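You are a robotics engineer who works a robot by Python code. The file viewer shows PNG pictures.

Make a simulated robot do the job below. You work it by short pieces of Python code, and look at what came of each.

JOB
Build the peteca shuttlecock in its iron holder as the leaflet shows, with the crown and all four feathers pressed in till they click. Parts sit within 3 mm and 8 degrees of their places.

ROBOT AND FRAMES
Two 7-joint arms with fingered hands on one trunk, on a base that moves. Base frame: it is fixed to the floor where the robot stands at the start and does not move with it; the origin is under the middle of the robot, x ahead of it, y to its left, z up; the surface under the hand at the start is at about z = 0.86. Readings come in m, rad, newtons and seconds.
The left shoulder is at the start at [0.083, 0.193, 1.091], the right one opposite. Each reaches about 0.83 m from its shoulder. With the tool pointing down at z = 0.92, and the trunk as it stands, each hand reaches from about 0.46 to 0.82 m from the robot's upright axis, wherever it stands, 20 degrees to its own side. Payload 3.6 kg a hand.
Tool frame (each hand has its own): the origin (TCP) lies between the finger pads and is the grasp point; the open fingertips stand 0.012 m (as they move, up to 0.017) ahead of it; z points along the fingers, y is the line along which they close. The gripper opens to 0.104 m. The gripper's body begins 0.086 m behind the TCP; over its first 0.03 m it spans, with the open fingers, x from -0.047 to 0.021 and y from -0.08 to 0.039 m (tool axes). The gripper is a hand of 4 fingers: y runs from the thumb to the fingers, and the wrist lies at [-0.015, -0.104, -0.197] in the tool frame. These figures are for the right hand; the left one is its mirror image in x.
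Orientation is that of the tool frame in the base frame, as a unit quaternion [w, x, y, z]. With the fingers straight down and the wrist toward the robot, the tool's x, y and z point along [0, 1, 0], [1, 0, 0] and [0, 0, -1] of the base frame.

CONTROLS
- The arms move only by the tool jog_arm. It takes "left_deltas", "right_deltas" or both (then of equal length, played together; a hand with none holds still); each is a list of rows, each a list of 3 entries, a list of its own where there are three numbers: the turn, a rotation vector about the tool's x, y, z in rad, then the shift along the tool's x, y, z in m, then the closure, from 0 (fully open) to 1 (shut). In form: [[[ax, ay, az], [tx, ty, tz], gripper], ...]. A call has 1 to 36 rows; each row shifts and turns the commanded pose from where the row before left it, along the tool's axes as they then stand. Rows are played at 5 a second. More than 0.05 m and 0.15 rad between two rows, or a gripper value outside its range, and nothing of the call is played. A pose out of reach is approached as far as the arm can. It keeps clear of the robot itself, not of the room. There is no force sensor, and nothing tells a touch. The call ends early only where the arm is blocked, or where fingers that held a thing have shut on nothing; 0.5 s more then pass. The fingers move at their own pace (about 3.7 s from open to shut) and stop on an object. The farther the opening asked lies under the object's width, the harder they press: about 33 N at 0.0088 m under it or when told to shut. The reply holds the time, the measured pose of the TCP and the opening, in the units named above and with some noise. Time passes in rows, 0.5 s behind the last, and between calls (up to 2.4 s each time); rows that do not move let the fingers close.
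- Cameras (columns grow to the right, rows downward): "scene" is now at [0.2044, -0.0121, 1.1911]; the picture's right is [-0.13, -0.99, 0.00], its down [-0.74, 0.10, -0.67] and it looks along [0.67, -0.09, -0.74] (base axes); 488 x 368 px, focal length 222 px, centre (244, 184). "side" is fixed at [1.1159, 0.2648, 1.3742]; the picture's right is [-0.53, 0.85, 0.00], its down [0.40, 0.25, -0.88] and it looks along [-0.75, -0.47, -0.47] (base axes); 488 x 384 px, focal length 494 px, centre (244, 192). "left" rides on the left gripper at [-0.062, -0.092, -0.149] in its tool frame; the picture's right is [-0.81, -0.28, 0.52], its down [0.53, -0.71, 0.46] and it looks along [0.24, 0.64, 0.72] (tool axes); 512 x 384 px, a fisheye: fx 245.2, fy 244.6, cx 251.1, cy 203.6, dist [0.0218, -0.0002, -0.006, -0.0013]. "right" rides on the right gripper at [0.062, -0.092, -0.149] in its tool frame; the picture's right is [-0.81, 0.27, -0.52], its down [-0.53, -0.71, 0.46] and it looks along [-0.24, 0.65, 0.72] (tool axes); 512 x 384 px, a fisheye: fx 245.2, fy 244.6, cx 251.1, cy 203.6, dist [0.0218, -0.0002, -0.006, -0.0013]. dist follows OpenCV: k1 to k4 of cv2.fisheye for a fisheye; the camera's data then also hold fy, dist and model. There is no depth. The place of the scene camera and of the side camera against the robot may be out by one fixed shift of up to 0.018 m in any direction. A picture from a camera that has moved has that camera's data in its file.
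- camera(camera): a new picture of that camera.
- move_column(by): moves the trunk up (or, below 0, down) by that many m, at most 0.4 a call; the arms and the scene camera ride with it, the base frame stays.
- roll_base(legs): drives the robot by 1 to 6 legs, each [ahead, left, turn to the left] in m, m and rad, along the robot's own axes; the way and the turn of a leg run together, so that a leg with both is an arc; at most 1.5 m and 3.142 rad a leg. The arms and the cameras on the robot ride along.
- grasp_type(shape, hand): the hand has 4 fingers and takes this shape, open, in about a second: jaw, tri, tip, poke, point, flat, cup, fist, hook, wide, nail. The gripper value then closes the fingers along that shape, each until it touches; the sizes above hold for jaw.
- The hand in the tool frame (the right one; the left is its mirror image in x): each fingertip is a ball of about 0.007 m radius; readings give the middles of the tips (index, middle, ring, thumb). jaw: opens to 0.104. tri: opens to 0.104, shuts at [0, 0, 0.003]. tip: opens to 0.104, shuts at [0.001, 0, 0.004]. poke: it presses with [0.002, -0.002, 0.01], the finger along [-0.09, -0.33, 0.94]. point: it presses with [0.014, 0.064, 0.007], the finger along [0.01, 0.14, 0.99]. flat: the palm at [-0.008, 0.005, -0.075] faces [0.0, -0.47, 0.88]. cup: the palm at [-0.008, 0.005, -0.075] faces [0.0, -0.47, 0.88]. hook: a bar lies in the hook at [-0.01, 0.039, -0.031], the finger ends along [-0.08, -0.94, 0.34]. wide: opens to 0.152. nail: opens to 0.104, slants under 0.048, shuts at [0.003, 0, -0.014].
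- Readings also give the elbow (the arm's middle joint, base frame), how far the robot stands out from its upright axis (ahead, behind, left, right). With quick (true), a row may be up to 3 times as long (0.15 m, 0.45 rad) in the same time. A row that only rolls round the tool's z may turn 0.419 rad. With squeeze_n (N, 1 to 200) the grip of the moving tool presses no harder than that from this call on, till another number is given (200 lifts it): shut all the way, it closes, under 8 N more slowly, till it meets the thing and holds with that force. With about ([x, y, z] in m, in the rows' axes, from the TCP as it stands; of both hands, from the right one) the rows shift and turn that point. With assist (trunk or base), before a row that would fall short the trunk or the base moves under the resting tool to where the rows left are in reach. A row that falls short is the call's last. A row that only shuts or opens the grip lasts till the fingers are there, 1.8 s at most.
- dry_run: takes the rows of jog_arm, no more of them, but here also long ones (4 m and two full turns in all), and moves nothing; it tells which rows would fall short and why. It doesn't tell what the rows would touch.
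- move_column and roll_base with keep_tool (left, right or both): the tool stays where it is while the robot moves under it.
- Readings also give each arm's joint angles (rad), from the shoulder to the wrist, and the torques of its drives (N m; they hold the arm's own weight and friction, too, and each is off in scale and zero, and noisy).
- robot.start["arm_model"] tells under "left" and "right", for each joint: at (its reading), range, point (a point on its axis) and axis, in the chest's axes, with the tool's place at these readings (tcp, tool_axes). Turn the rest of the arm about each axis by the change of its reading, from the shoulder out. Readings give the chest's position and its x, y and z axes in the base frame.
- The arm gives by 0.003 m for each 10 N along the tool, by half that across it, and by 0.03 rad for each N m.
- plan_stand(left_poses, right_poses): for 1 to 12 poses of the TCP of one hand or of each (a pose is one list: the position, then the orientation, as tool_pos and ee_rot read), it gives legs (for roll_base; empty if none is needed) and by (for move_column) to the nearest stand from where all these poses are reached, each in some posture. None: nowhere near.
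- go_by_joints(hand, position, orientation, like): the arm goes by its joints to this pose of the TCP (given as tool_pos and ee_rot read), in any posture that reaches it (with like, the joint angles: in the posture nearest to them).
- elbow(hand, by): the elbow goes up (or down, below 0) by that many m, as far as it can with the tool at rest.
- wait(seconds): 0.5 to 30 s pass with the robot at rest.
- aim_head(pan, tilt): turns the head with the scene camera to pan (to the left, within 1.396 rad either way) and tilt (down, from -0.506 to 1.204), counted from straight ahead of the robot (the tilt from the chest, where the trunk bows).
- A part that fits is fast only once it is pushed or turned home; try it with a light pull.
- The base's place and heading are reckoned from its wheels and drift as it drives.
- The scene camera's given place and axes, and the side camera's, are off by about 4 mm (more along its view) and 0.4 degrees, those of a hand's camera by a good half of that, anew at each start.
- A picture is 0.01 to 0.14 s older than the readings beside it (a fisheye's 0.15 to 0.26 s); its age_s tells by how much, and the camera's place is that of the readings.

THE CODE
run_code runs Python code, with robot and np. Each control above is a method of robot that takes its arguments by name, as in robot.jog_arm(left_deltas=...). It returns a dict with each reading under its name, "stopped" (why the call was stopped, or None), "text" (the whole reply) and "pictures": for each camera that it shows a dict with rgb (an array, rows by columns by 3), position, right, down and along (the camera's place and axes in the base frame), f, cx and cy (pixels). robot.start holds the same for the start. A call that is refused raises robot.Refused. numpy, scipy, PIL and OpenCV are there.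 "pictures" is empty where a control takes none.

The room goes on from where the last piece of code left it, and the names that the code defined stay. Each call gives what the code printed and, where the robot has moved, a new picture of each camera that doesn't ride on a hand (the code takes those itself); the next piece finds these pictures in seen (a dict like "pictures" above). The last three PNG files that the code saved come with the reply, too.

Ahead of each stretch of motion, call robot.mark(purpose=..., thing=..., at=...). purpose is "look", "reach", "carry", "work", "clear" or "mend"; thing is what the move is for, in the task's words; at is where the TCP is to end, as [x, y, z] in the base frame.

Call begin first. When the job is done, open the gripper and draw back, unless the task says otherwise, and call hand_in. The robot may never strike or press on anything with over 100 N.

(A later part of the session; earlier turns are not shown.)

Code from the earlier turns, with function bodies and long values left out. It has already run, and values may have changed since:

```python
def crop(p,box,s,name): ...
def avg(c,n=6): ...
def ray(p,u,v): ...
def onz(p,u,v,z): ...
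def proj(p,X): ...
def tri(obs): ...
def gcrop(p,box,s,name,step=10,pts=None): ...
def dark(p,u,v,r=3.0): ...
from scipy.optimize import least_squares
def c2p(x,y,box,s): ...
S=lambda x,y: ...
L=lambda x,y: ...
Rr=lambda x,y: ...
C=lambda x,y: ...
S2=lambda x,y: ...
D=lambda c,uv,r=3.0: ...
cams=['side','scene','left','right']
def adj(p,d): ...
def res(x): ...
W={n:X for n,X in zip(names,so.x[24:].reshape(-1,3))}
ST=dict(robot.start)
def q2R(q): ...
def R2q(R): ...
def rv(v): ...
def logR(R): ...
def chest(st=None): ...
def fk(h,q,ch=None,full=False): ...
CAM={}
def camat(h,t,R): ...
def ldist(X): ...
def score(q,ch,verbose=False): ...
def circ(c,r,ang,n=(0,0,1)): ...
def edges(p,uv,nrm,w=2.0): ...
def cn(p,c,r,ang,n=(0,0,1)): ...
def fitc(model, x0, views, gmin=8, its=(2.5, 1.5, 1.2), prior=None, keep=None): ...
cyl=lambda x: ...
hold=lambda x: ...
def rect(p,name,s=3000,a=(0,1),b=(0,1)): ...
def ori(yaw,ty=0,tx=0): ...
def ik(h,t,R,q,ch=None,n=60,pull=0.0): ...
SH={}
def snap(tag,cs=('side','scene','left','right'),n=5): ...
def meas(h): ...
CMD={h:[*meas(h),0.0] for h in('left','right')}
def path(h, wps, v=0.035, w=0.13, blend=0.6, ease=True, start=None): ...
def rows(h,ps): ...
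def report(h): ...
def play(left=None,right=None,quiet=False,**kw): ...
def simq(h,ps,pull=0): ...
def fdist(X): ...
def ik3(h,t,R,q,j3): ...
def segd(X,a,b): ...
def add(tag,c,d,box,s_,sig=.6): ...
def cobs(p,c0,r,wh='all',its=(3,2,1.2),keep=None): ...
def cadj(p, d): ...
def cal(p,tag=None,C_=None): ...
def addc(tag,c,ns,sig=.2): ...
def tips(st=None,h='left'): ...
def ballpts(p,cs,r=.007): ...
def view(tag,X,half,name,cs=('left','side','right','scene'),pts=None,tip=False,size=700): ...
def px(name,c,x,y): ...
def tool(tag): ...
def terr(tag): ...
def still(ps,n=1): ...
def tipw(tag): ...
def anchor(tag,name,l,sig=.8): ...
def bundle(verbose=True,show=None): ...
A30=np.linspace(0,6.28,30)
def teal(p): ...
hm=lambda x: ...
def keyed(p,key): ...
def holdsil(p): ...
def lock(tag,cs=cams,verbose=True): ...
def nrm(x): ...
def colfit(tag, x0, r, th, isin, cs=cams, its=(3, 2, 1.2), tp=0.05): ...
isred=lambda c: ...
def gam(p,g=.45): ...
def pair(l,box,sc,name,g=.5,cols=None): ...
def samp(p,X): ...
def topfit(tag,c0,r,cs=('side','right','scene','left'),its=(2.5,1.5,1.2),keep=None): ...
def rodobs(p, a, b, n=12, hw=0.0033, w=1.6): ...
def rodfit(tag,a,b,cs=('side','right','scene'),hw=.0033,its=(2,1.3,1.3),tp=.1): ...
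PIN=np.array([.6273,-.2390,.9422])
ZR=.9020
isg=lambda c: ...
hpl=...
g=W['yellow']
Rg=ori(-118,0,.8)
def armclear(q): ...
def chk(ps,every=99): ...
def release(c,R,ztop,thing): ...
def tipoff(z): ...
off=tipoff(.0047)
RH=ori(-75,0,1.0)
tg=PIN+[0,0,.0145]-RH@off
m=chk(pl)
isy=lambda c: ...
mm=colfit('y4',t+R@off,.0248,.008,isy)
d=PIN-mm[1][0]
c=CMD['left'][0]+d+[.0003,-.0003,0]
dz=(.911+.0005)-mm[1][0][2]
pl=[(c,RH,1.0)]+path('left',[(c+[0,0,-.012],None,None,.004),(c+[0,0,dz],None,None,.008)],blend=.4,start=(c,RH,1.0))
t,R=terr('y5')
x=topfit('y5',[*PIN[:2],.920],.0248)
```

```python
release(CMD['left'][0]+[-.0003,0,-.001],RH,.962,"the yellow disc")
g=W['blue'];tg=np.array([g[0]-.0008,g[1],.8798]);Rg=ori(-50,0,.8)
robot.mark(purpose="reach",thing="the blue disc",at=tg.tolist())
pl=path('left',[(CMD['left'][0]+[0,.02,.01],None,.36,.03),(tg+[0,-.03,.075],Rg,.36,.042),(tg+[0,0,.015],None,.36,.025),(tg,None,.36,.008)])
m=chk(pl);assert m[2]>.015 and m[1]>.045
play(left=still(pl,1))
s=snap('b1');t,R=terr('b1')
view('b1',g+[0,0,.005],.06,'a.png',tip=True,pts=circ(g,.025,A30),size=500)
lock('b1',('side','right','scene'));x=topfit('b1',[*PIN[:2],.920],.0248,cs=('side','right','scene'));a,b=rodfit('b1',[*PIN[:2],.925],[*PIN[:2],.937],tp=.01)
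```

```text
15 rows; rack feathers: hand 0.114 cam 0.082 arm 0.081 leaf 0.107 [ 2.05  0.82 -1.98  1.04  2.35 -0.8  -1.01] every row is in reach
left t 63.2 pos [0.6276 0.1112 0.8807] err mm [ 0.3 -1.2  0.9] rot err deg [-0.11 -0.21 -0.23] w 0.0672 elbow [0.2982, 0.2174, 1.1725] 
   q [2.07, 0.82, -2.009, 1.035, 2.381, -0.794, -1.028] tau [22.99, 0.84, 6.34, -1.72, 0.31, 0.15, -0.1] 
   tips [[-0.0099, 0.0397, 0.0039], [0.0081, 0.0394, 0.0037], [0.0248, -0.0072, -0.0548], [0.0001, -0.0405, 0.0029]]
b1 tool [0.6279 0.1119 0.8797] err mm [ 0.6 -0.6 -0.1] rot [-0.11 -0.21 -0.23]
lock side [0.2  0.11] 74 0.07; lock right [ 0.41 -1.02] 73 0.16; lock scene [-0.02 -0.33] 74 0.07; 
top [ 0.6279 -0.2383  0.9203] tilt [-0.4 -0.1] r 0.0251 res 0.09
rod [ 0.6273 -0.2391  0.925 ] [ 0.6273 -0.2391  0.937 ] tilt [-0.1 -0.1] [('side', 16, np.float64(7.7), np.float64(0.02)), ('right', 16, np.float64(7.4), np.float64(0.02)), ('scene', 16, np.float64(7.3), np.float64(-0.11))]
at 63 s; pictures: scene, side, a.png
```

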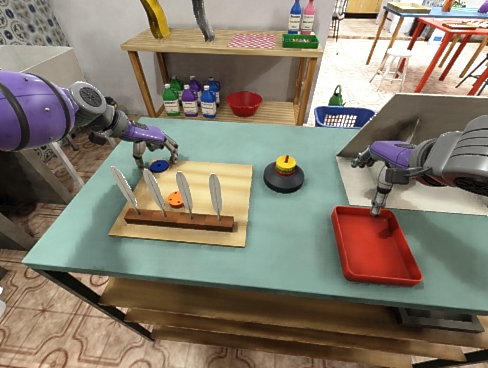

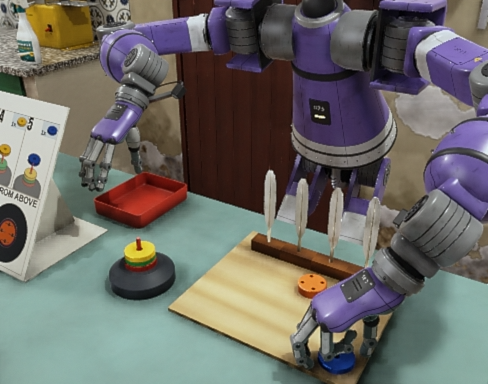

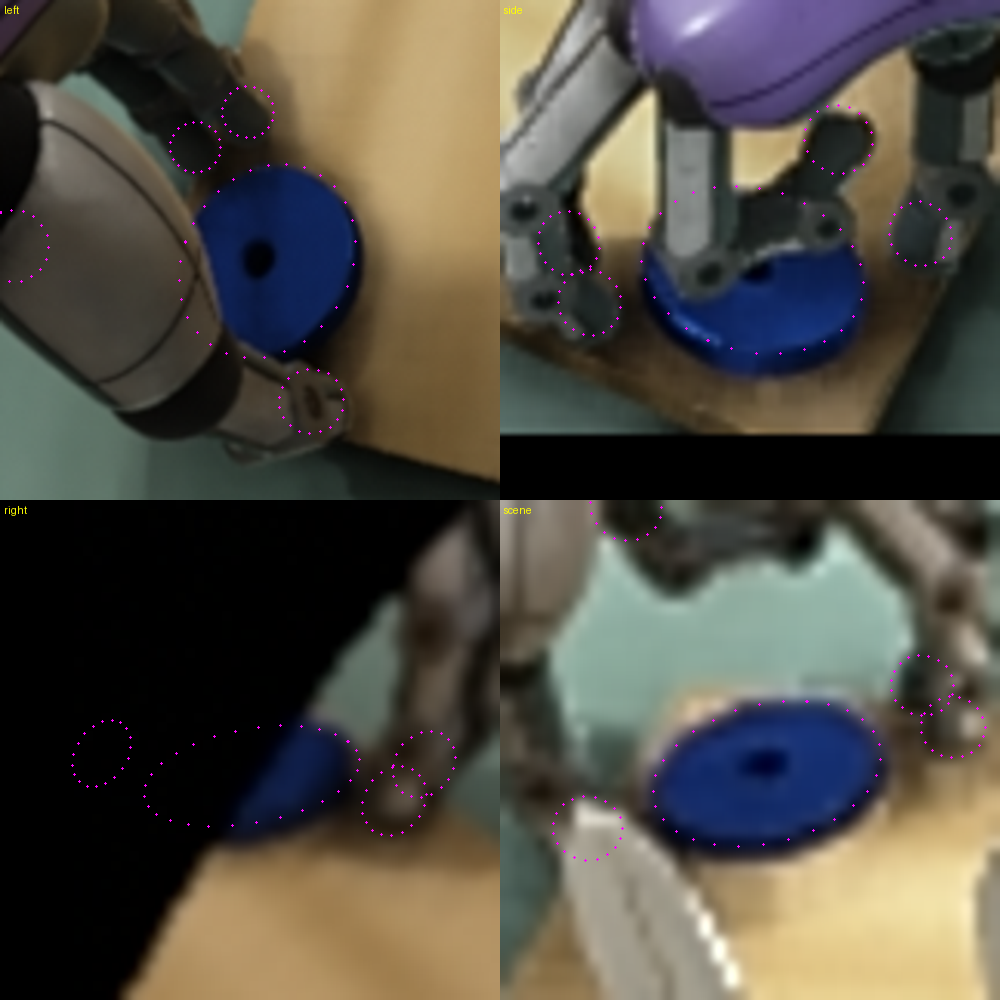

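```python
PIN[:2]=[.6274,-.2390]
tg=tg+[0,0,.0002]
play(left=[(tg,Rg,.42),(tg,Rg,.47),(tg,Rg,1.0),(tg,Rg,1.0)],squeeze_n=12)
assert .041<ST['left_grip_width']<.05
robot.mark(purpose="carry",thing="the blue disc",at=[PIN[0],PIN[1],.934])
off=tipoff(.0047)+[-.0005,0,0];RH=ori(-65,0,.8);c=CMD['left'][0];tg=PIN+[0,0,.0145]-RH@off
pl=path('left',[(c+[0,0,.008],None,None,.005),(c+[0,0,.03],None,None,.015),(c+[0,-.03,.08],None,None,.028),(tg+[0,.015,.018],RH,None,.038),(tg,None,None,.012)]);m=chk(pl)
play(left=still(pl,2))
s=snap('b4');t,R=terr('b4');lock('b4')
isb=lambda c:(c[:,2]>2.5*c[:,0])&(c[:,2]>1.6*c[:,1])&(c[:,2]>12)
mm=colfit('b4',t+R@off,.0248,.008,isb)
view('b4',PIN,.045,'a.png',pts=np.concatenate([circ(c_,r,A30,n) for c_,r,n in mm]+[circ(mm[0][0],.0046,A30[::3]),[PIN]]),size=560)
```

```text
left t 65.4 pos [0.6276 0.1127 0.8782] err mm [ 0.3  0.3 -1.8] rot err deg [-0.01 -0.17 -0.23] w 0.0454 elbow [0.2982, 0.2174, 1.1725] 
   q [2.07, 0.82, -2.009, 1.033, 2.381, -0.796, -1.03] tau [23.94, 0.36, 6.23, -2.45, 0.18, 0.1, -0.17] 
   tips [[-0.0083, 0.03, 0.0034], [0.0096, 0.0298, 0.0029], [0.0246, -0.0061, -0.0626], [-0.0016, -0.0278, 0.0037]]
18 rows; rack feathers: hand 0.114 cam 0.082 arm 0.082 leaf 0.100 [ 2.24  0.17 -2.03  1.03  2.29 -0.74 -0.55] every row is in reach
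left t 69.5 pos [ 0.627  -0.2361  0.9613] err mm [-0.9  0.7 -0.1] rot err deg [ 0.08 -0.28  0.18] w 0.0432 elbow [0.3775, 0.0388, 1.2243] 
   q [2.243, 0.182, -2.039, 1.056, 2.276, -0.726, -0.534] tau [28.43, 1.83, 6.78, -3.15, 0.37, 0.63, -0.15] 
   tips [[-0.0092, 0.0299, 0.0039], [0.0083, 0.0291, 0.0032], [0.0256, -0.0045, -0.0653], [-0.0001, -0.0292, 0.0029]]
b4 tool [ 0.6283 -0.2353  0.9602] err mm [ 0.4  1.5 -1.2] rot [ 0.13 -0.12  0.15]
lock side [0.15 0.02] 73 0.08; lock scene [-0.09 -0.5 ] 74 0.07; lock left [ 1.33 -2.14] 37 0.17; lock right [ 0.29 -1.25] 66 0.17; 
top [ 0.6272 -0.2376  0.9562] bottom [ 0.6272 -0.2377  0.9482] tilt deg [0.1 0.3] dr -0.39 res 0.2 [('side', 0, 34), ('side', 1, 29), ('scene', 0, 34), ('scene', 1, 27), ('left', 0, 19), ('left', 1, 13), ('right', 0, 35), ('right', 1, 25)]
at 70 s; pictures: scene, side, a.png
```

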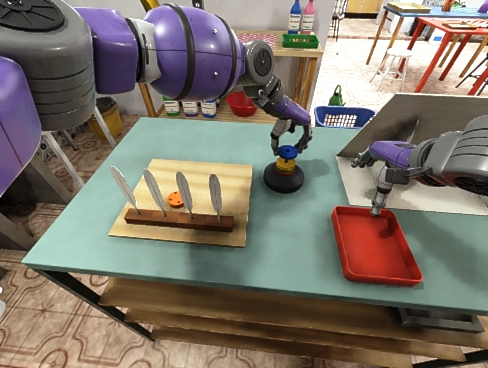

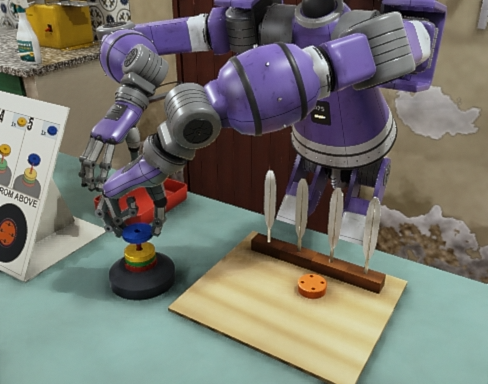

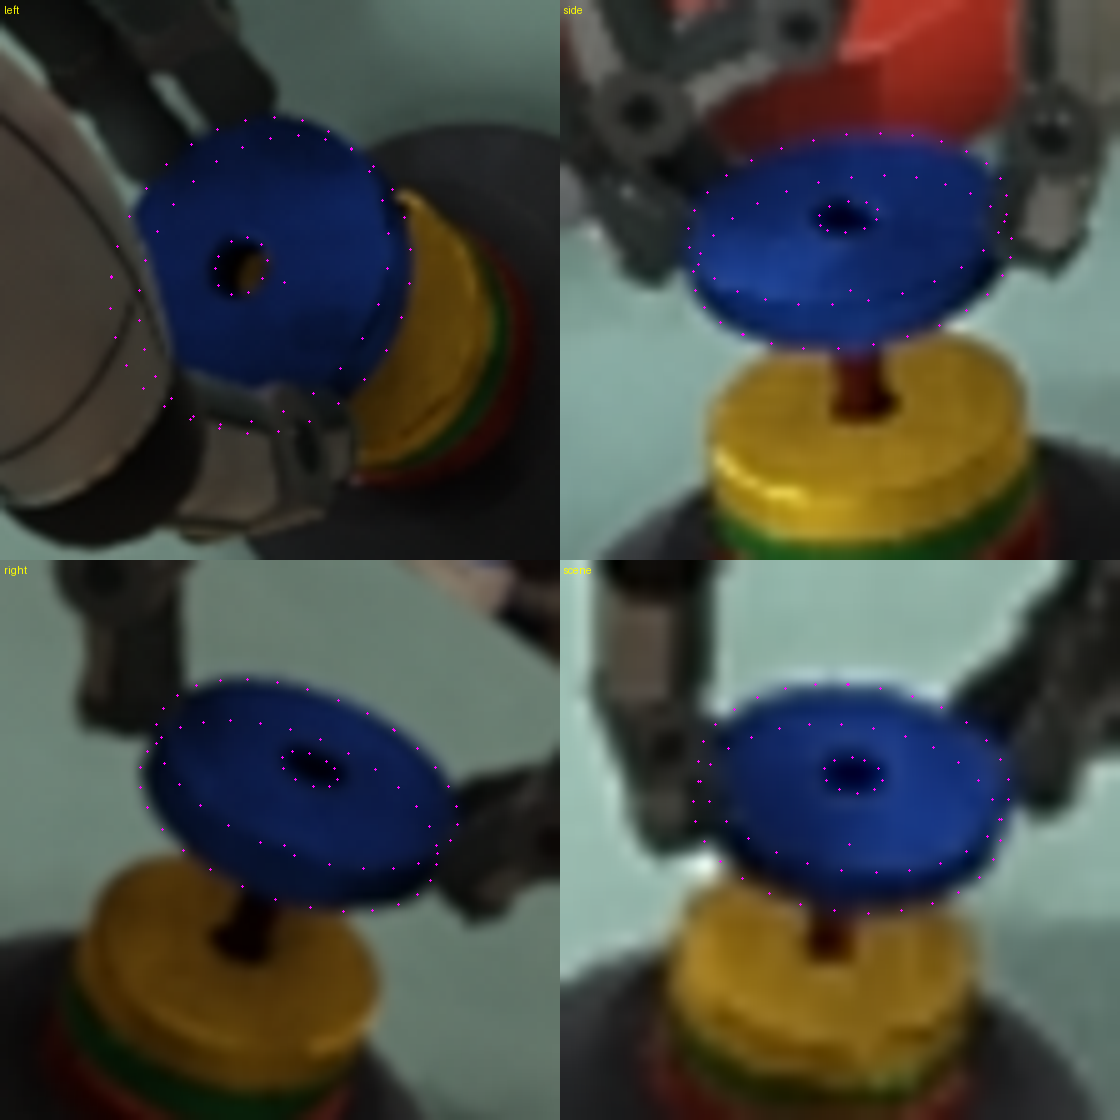

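```python
d=PIN-mm[1][0];d[2]=0;c=CMD['left'][0]+d+[-.0004,.0002,0];dz=(.9203-.0003)-mm[1][0][2]
pl=[(c,RH,1.0)]+path('left',[(c+[0,0,-.012],None,None,.004),(c+[0,0,dz],None,None,.007)],blend=.4,start=(c,RH,1.0))
play(left=still(pl,1))
s=snap('b5');t,R=terr('b5');lock('b5')
mm=colfit('b5',[*PIN[:2],.9295],.0248,.008,isb)
view('b5',PIN-[0,0,.02],.045,'a.png',size=500)
```

```text
left t 71.4 pos [ 0.6272 -0.2388  0.9343] err mm [-0.5 -0.9  1.1] rot err deg [ 0.08 -0.28  0.29] w 0.0426 elbow [0.3781, 0.0331, 1.2066] 
   q [2.183, 0.169, -2.033, 1.03, 2.248, -0.698, -0.546] tau [26.65, 0.35, 6.45, -3.03, 0.19, 0.47, -0.11] 
   tips [[-0.009, 0.029, 0.0034], [0.0096, 0.0288, 0.0047], [0.0256, -0.0045, -0.0653], [-0.0012, -0.0299, 0.003]]
b5 tool [ 0.6274 -0.2391  0.9335] err mm [-0.2 -1.2  0.3] rot [ 0.03 -0.24  0.23]
lock side [0.14 0.01] 71 0.08; lock scene [-0.1  -0.52] 74 0.08; lock left [-0.05  0.15] 40 0.16; lock right [ 0.3  -1.14] 67 0.18; 
top [ 0.6281 -0.239   0.9293] bottom [ 0.6282 -0.2391  0.9213] tilt deg [-0.7  0.6] dr -0.29 res 0.22 [('side', 0, 31), ('side', 1, 28), ('scene', 0, 29), ('scene', 1, 16), ('left', 0, 16), ('left', 1, 9), ('right', 0, 30), ('right', 1, 17)]
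at 71 s; pictures: scene, side, a.png
```

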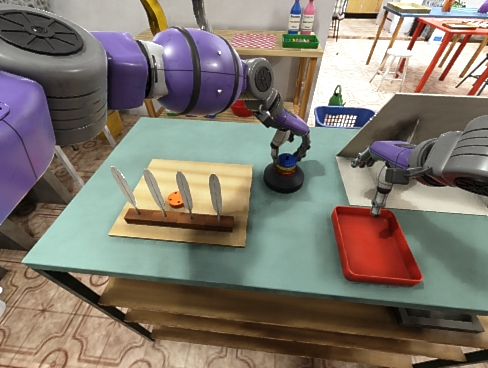

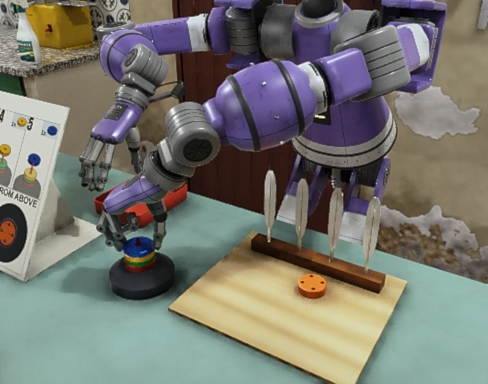

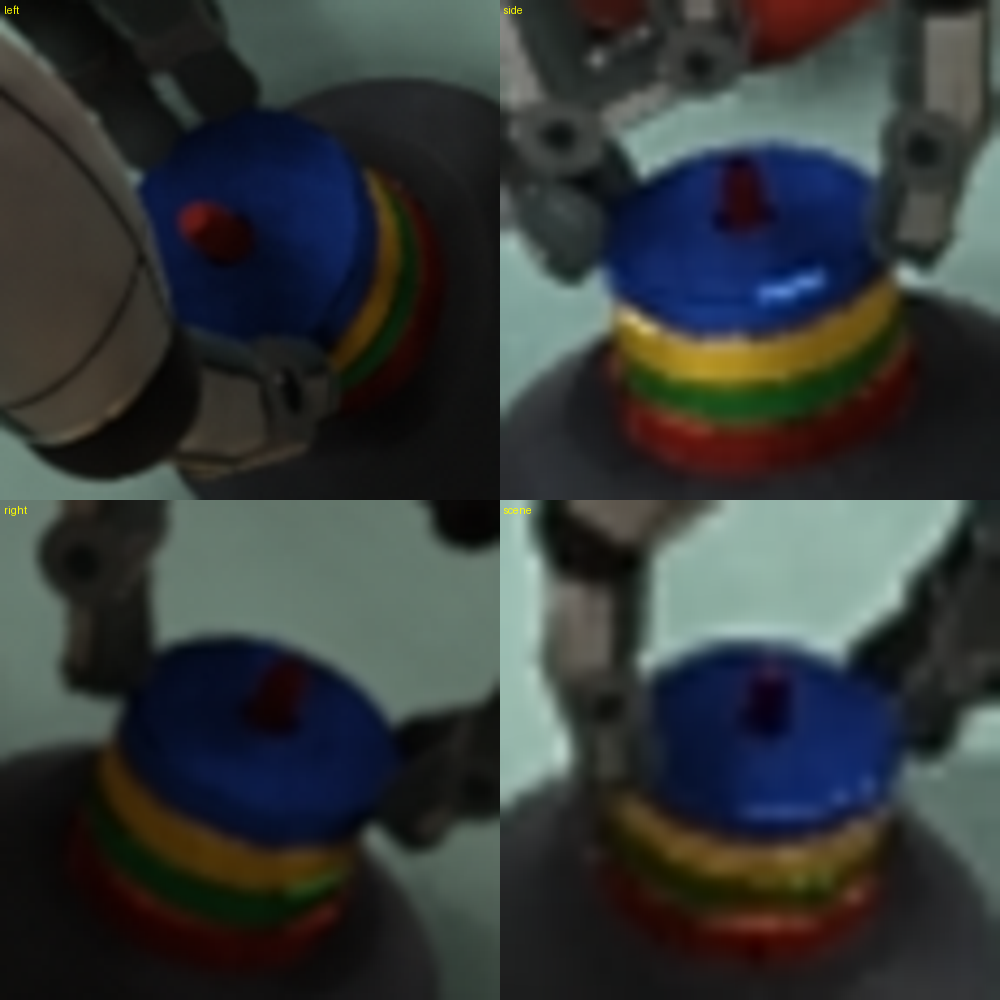

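```python
release(CMD['left'][0].copy(),RH,.962,"the blue disc")
g=np.r_[np.mean([W['c'+k] for k in 'ABCD'],0)[:2],.8825];tg=np.array([g[0]-.0005,g[1]+.0003,.8812]);Rg=ori(-113,0,0)
robot.mark(purpose="reach",thing="the crown",at=tg.tolist())
pl=path('left',[(CMD['left'][0]+[0,.02,.01],None,.38,.03),(tg+[.045,-.015,.085],Rg,.42,.04),(tg+[.003,0,.04],None,.42,.025),(tg+[0,0,.018],None,.42,.016),(tg,None,.42,.008)])
m=chk(pl);assert m[2]>.015 and m[1]>.04 and m[0]>.012
play(left=still(pl,1))
s=snap('c1');t,R=terr('c1')
view('c1',g+[0,0,.005],.06,'a.png',cs=('left','side'),tip=True,pts=circ(g,.0225,A30),size=600)
lock('c1',('side','right','scene'));x=topfit('c1',[*PIN[:2],.9293],.0248,cs=('side','right','scene'));a,b=rodfit('c1',[*PIN[:2],.932],[*PIN[:2],.939],tp=.003)
view('c1',PIN-[0,0,.012],.035,'b.png',cs=('side','right','scene'),pts=np.array([a,b,PIN]),size=500)
```

```text
16 rows; rack feathers: hand 0.020 cam 0.050 arm 0.037 leaf 0.104 [ 2.02  0.79 -1.88  1.26  2.33 -1.29 -1.72] every row is in reach
left t 77.5 pos [0.5114 0.0213 0.8832] err mm [ 0.3 -0.8  2. ] rot err deg [ 0.2  -0.16 -0.07] w 0.0621 elbow [0.3051, 0.2088, 1.1665] 
   q [2.025, 0.789, -1.876, 1.269, 2.328, -1.285, -1.712] tau [23.12, 0.64, 7.42, -1.67, 0.85, -0.4, -0.17] 
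   tips [[-0.0091, 0.038, 0.0039], [0.0098, 0.0379, 0.0047], [0.0252, -0.0067, -0.0553], [-0.0002, -0.0381, 0.003]]
c1 tool [0.5106 0.0199 0.8821] err mm [-0.5 -2.1  0.9] rot [ 0.04 -0.16  0.03]
lock side [0.18 0.07] 74 0.07; lock right [ 0.3  -0.98] 71 0.17; lock scene [-0.13 -0.3 ] 74 0.07; 
top [ 0.628  -0.2395  0.9292] tilt [-0.6 -0.2] r 0.0246 res 0.16
rod [ 0.6271 -0.2397  0.932 ] [ 0.6271 -0.2397  0.939 ] tilt [-0.  0.] [('side', 16, np.float64(7.1), np.float64(-0.01)), ('right', 14, np.float64(6.9), np.float64(-0.01)), ('scene', 16, np.float64(7.4), np.float64(-0.01))]
at 78 s; pictures: scene, side, a.png, b.png
```

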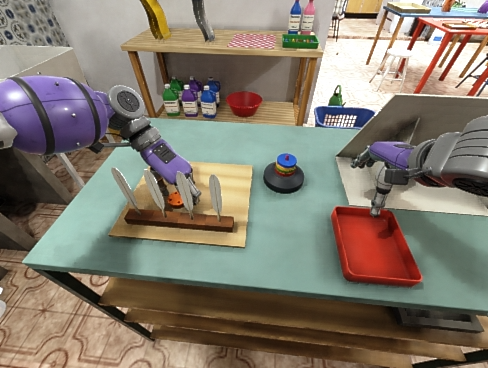

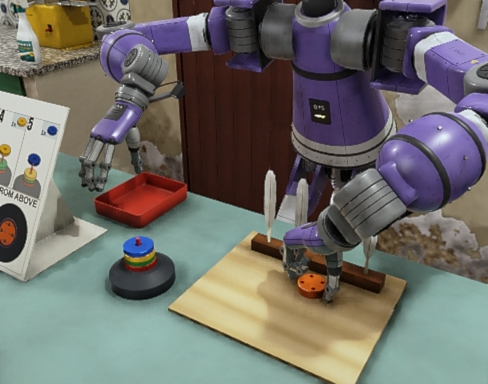

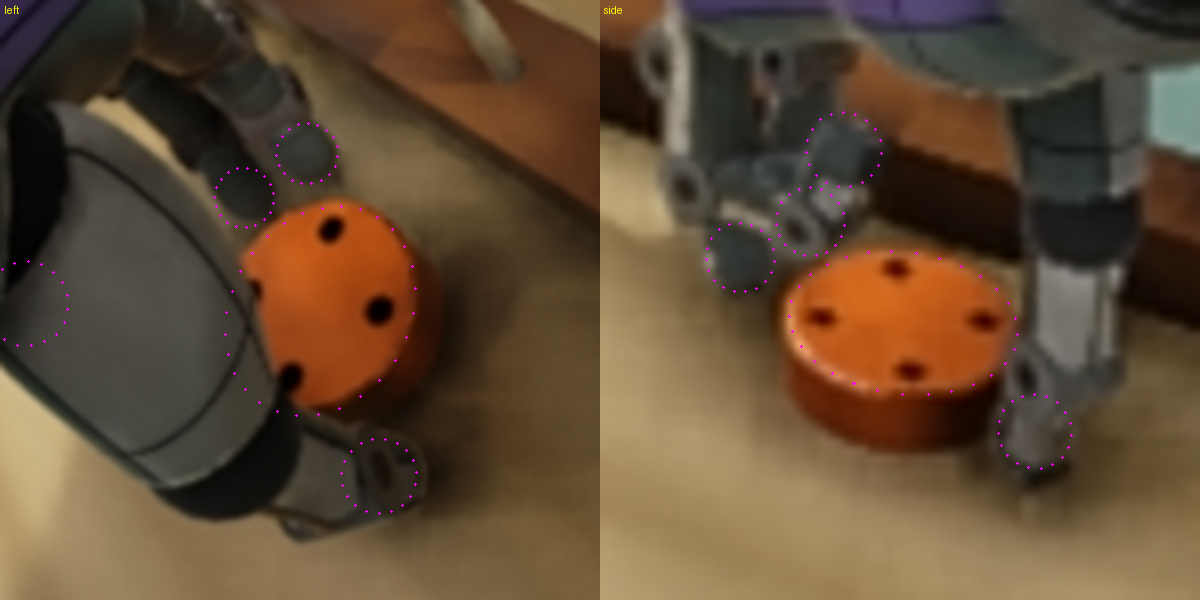

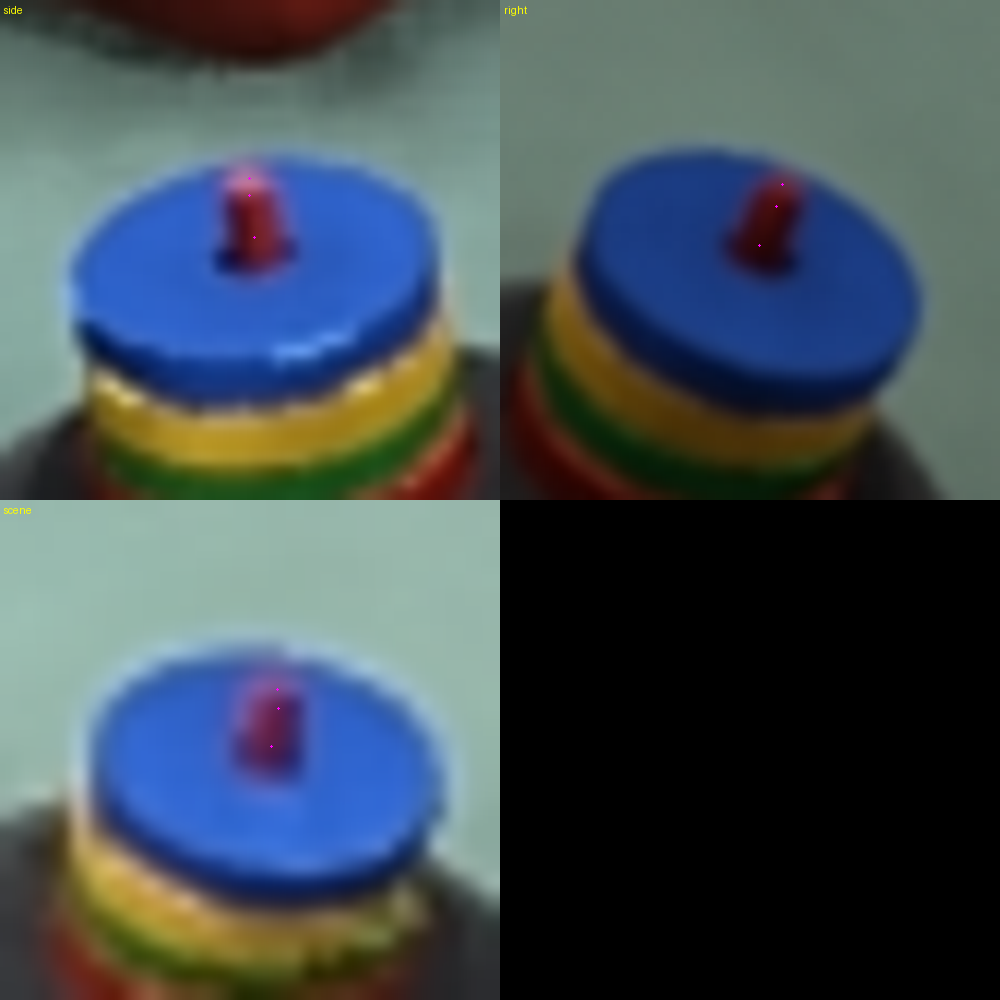

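```python
PIN[:2]=[.6273,-.2396]
tg=tg+[0,0,-.0005]
play(left=[(tg,Rg,.48),(tg,Rg,.52),(tg,Rg,1.0),(tg,Rg,1.0)],squeeze_n=24)
assert .035<ST['left_grip_width']<.047
robot.mark(purpose="carry",thing="the crown",at=[PIN[0],PIN[1],.946])
off=tipoff(-.001)+[-.0005,0,0];RH=ori(-79,0,0);c=CMD['left'][0];tg=PIN+[0,0,.023]-RH@off
pl=path('left',[(c+[0,0,.008],None,None,.006),(c+[.003,0,.035],None,None,.016),(c+[.04,-.015,.09],None,None,.028),(tg+[-.008,.015,.018],RH,None,.038),(tg,None,None,.012)]);m=chk(pl)
play(left=still(pl,2))
s=snap('c4');t,R=terr('c4');lock('c4')
iso=lambda c:(c[:,0]>4*c[:,2])&(c[:,1]>.22*c[:,0])&(c[:,1]<.55*c[:,0])&(c[:,0]>15)
mm=colfit('c4',t+R@off,.0225,.016,iso)
view('c4',PIN+[0,0,.008],.04,'a.png',pts=np.concatenate([circ(c_,r,A30,n) for c_,r,n in mm]+[[PIN]]))
```

```text
left t 79.4 pos [0.5116 0.0203 0.8829] err mm [ 0.5 -1.8  2.2] rot err deg [ 0.09 -0.14 -0.07] w 0.037 elbow [0.306, 0.2076, 1.1678] 
   q [2.023, 0.787, -1.874, 1.26, 2.328, -1.288, -1.716] tau [23.97, 1.04, 7.41, -1.31, 0.84, -0.29, -0.13] 
   tips [[-0.0082, 0.0282, 0.0039], [0.0092, 0.027, 0.0031], [0.0254, -0.0072, -0.0616], [0.0007, -0.0254, 0.0028]]
16 rows; rack feathers: hand 0.020 cam 0.050 arm 0.038 leaf 0.103 [ 2.14  0.13 -1.9   0.84  2.36 -0.95 -0.92] every row is in reach
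left t 83.4 pos [ 0.6281 -0.2383  0.9661] err mm [ 0.9 -0.6  1.9] rot err deg [ 0.23  0.02 -0.22] w 0.037 elbow [0.3806, 0.0177, 1.1983] 
   q [2.138, 0.127, -1.876, 0.826, 2.335, -0.969, -0.911] tau [28.64, 1.11, 6.57, -2.7, 0.57, 0.41, -0.17] 
   tips [[-0.0082, 0.0282, 0.0039], [0.0092, 0.027, 0.0031], [0.0251, -0.0048, -0.065], [0.0007, -0.0254, 0.0028]]
c4 tool [ 0.6277 -0.2382  0.9647] err mm [ 0.4 -0.5  0.5] rot [0.24 0.07 0.01]
lock side [ 0.15 -0.05] 72 0.07; lock scene [-0.11 -0.49] 74 0.06; lock left [-0.73 -0.26] 40 0.17; lock right [ 0.21 -1.19] 68 0.18; 
top [ 0.6285 -0.2406  0.9664] bottom [ 0.6284 -0.2407  0.9504] tilt deg [0.3 0.4] dr -0.53 res 0.17 [('side', 0, 14), ('side', 1, 14), ('scene', 0, 6), ('scene', 1, 14), ('left', 0, 3), ('left', 1, 2), ('right', 0, 24), ('right', 1, 19)]
at 83 s; pictures: scene, side, a.png
```

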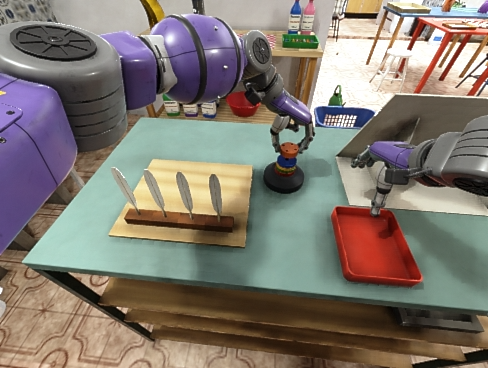

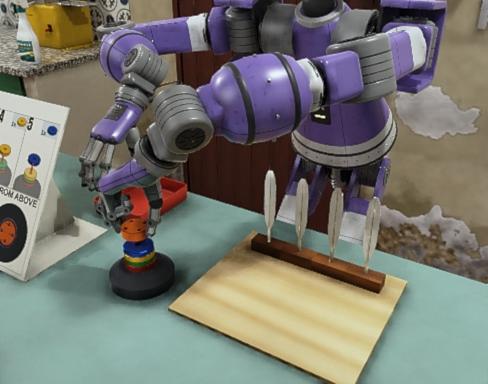

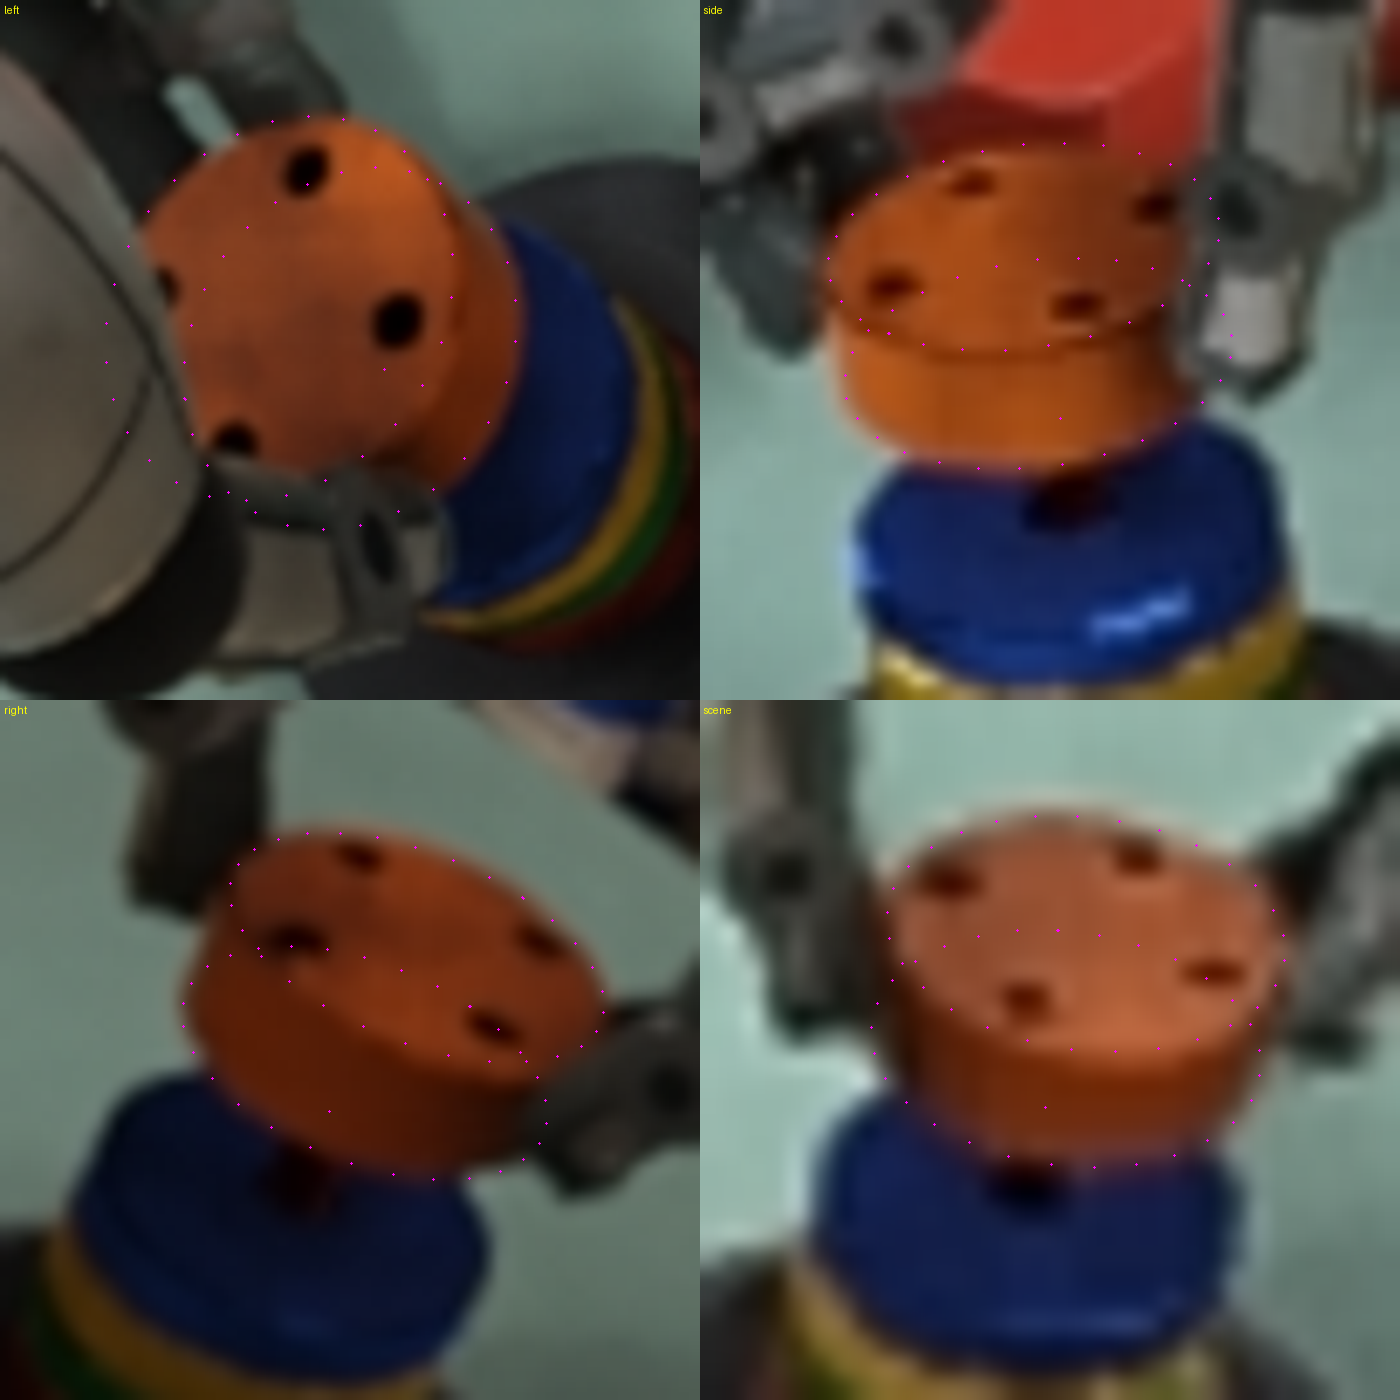

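```python
def holes(x): return circ(x[:3],.0161,x[3]+np.arange(4)*np.pi/2,nrm(x[4:6]))
def crownfit(tag,x0,skip=(),cs=cams):
    x=np.array(x0,float)
    for it in range(2):
        M=[]
        for c in cs:
            p=cal(SH[tag][c],tag)
            for i,X in enumerate(holes(x)):
                if (c,i) in skip or i in skip: continue
                M.append((p,i,np.array(dark(p,*proj(p,X)[0],max(2.2,.0042*p['f']/np.linalg.norm(X-p['position']))))))
        o=least_squares(lambda x:np.concatenate([proj(p,holes(x)[i])[0]-uv for p,i,uv in M]+[x[4:6]/.05*.3]),x,loss='cauchy',f_scale=.3,x_scale=[.001]*3+[.03]*3);x=o.x
    print('crown top',x[:3],'ang',np.degrees(x[3:]).round(1),'res',np.median(np.abs(o.fun)).round(2));return x
CR=crownfit('c4',[*mm[0][0],np.radians(-26),0,0],skip=[('left',0),('left',1)])
bot=.5*(mm[1][0]+CR[:3]-.016*nrm(CR[4:6]));print(bot)
assert np.linalg.norm(bot-mm[1][0])<.001
d=PIN-bot;d[2]=0;c=CMD['left'][0]+d+[-.0003,-.0003,0];dz=.9292-bot[2]
pl=[(c,RH,1.0)]+path('left',[(c+[0,0,dz],None,None,.003)],blend=.4,start=(c,RH,1.0))
play(left=still(pl,1))
s=snap('c5');t,R=terr('c5');lock('c5')
CR=crownfit('c5',np.r_[PIN[:2],(t[2]+ST['left_tool_pos'][2])/2+.0012,CR[3:]],skip=[('left',0),('left',1)])
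view('c5',PIN-[0,0,.005],.04,'a.png',pts=holes(CR))
```

```text
crown top [ 0.6288 -0.2401  0.9663] ang [-25.4  -0.5  -0.2] res 0.12
[ 0.6287 -0.2404  0.9504]
left t 85.7 pos [ 0.6272 -0.2383  0.945 ] err mm [ 1.7 -1.1  2. ] rot err deg [ 0.14 -0.22 -0.1 ] w 0.037 elbow [0.3807, 0.0217, 1.185] 
   q [2.1, 0.138, -1.871, 0.843, 2.311, -0.934, -0.916] tau [25.07, 0.23, 5.68, -1.61, 0.3, 0.05, -0.11] 
   tips [[-0.0076, 0.0268, 0.0037], [0.0092, 0.027, 0.0031], [0.0251, -0.0048, -0.065], [0.0007, -0.0254, 0.0028]]
c5 tool [ 0.6272 -0.2363  0.9456] err mm [1.6 0.9 2.5] rot [ 0.17 -0.17 -0.02]
lock side [ 0.17 -0.06] 72 0.07; lock scene [ 0.09 -0.45] 74 0.07; lock left [ 1.27 -1.69] 37 0.21; lock right [ 0.17 -1.23] 68 0.17; 
crown top [ 0.6265 -0.2392  0.9467] ang [-25.7   0.2   0.2] res 0.12
at 86 s; pictures: scene, side, a.png
```

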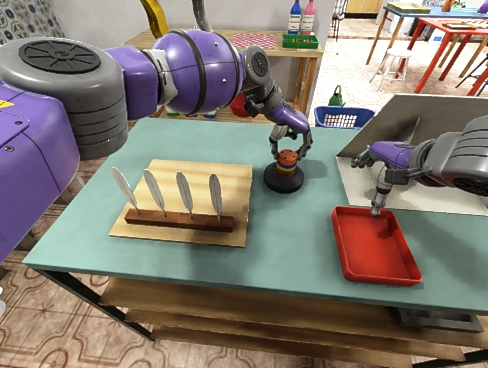

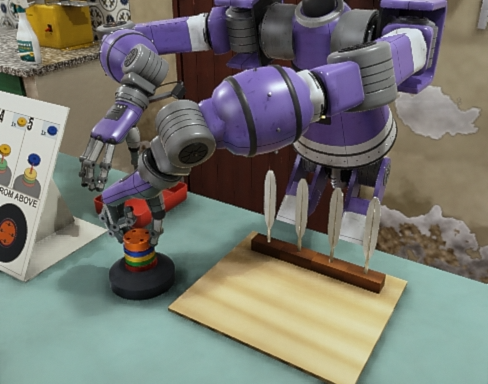

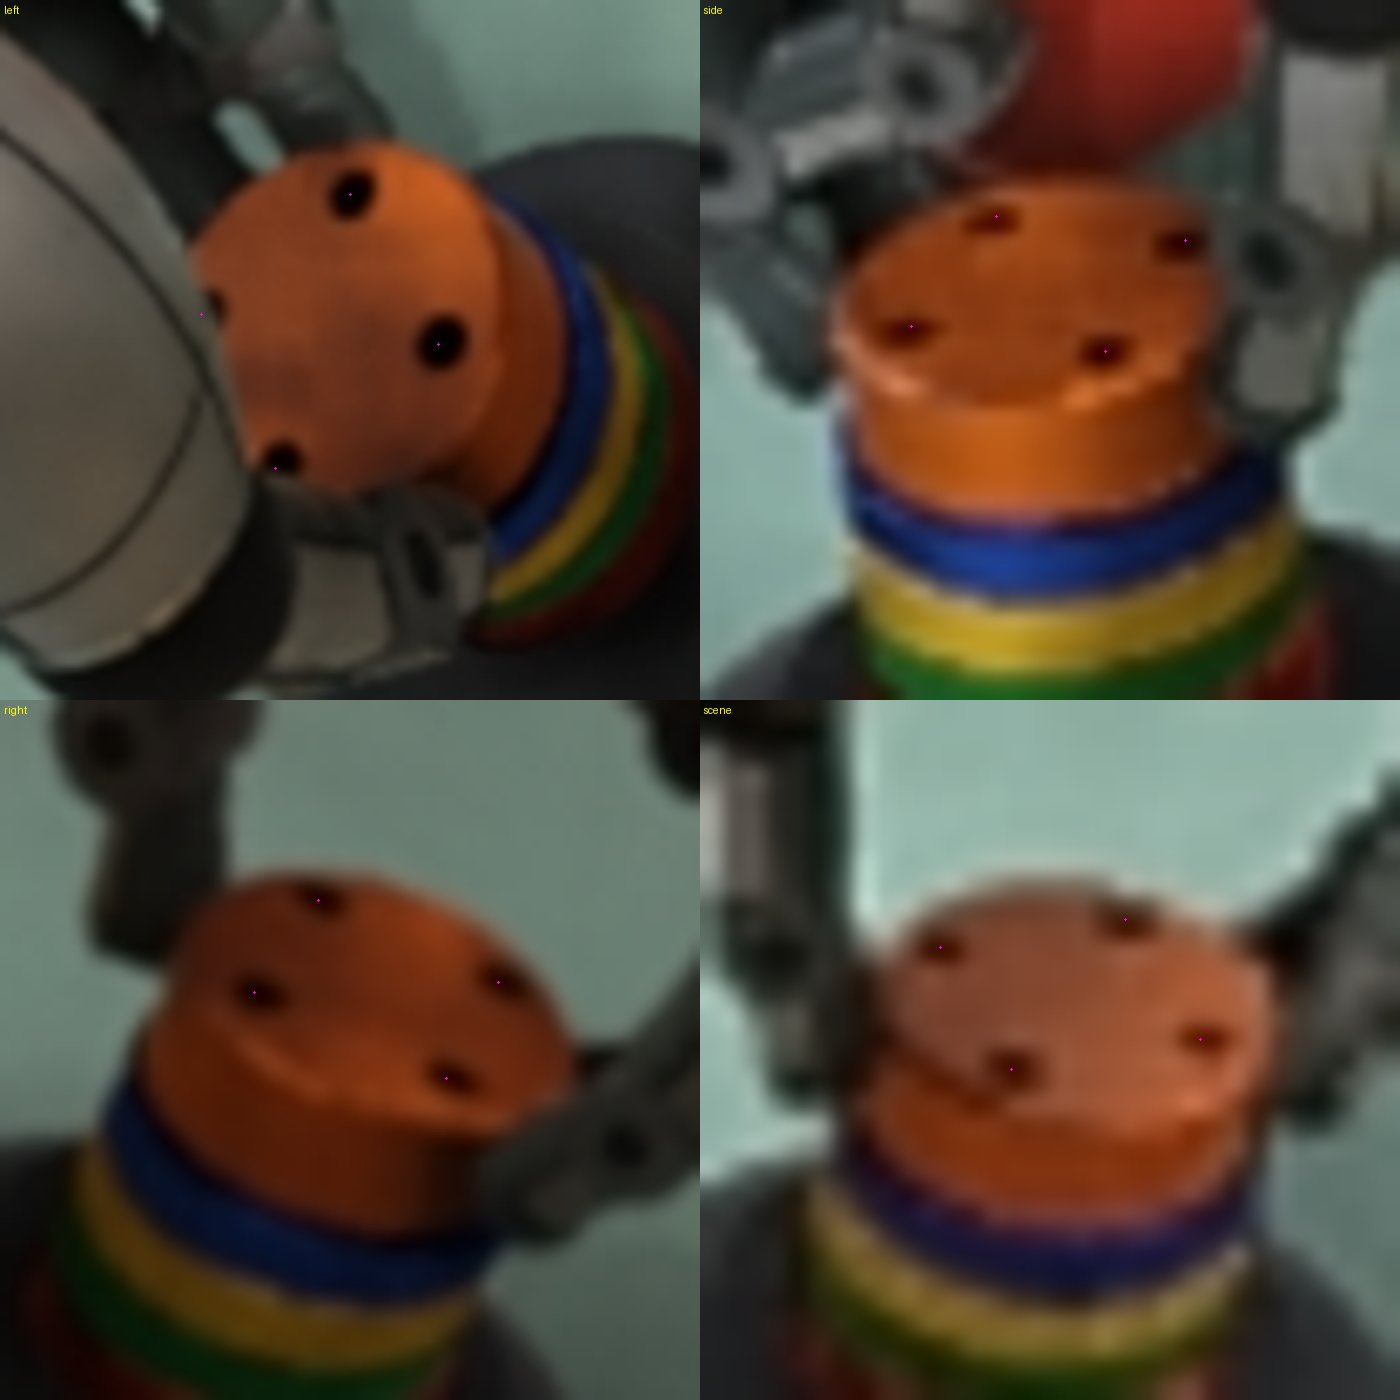

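```python
c=CMD['left'][0]+[.0008,.0002,0];robot.mark(purpose="work",thing="the crown",at=(c+[0,0,-.005]).tolist())
play(left=still([(c+[0,0,-d],RH,1.0) for d in(.0015,.003,.0045,.0055)],1),squeeze_n=30)
s=snap('c6');t,R=terr('c6');lock('c6')
CR=crownfit('c6',CR-[0,0,.0007,0,0,0],skip=[('left',0),('left',1)])
view('c6',PIN-[0,0,.005],.04,'a.png',pts=holes(CR))
```

```text
left t 86.8 pos [ 0.6269 -0.2383  0.9432] err mm [ 0.6 -1.3  5.7] rot err deg [-0.09 -0.24  0.02] w 0.0359 elbow [0.3816, 0.0191, 1.1891] 
   q [2.115, 0.129, -1.915, 0.834, 2.367, -0.918, -0.937] tau [19.4, 0.43, 3.83, -1.9, -0.66, -0.3, -0.34] 
   tips [[-0.0092, 0.0281, 0.0038], [0.008, 0.0273, 0.0039], [0.025, -0.0044, -0.0662], [0.0007, -0.0254, 0.0028]]
c6 tool [ 0.6282 -0.2367  0.9436] err mm [1.8 0.2 6. ] rot [-0.03 -0.25  0.18]
lock side [ 0.19 -0.05] 69 0.07; lock scene [-0.01 -0.52] 74 0.07; lock left [ 0.8  -1.58] 37 0.21; lock right [-0.79 -1.8 ] 67 0.16; 
crown top [ 0.6272 -0.2392  0.9462] ang [-26.9   0.3   0.1] res 0.12
at 87 s; pictures: scene, side, a.png
```

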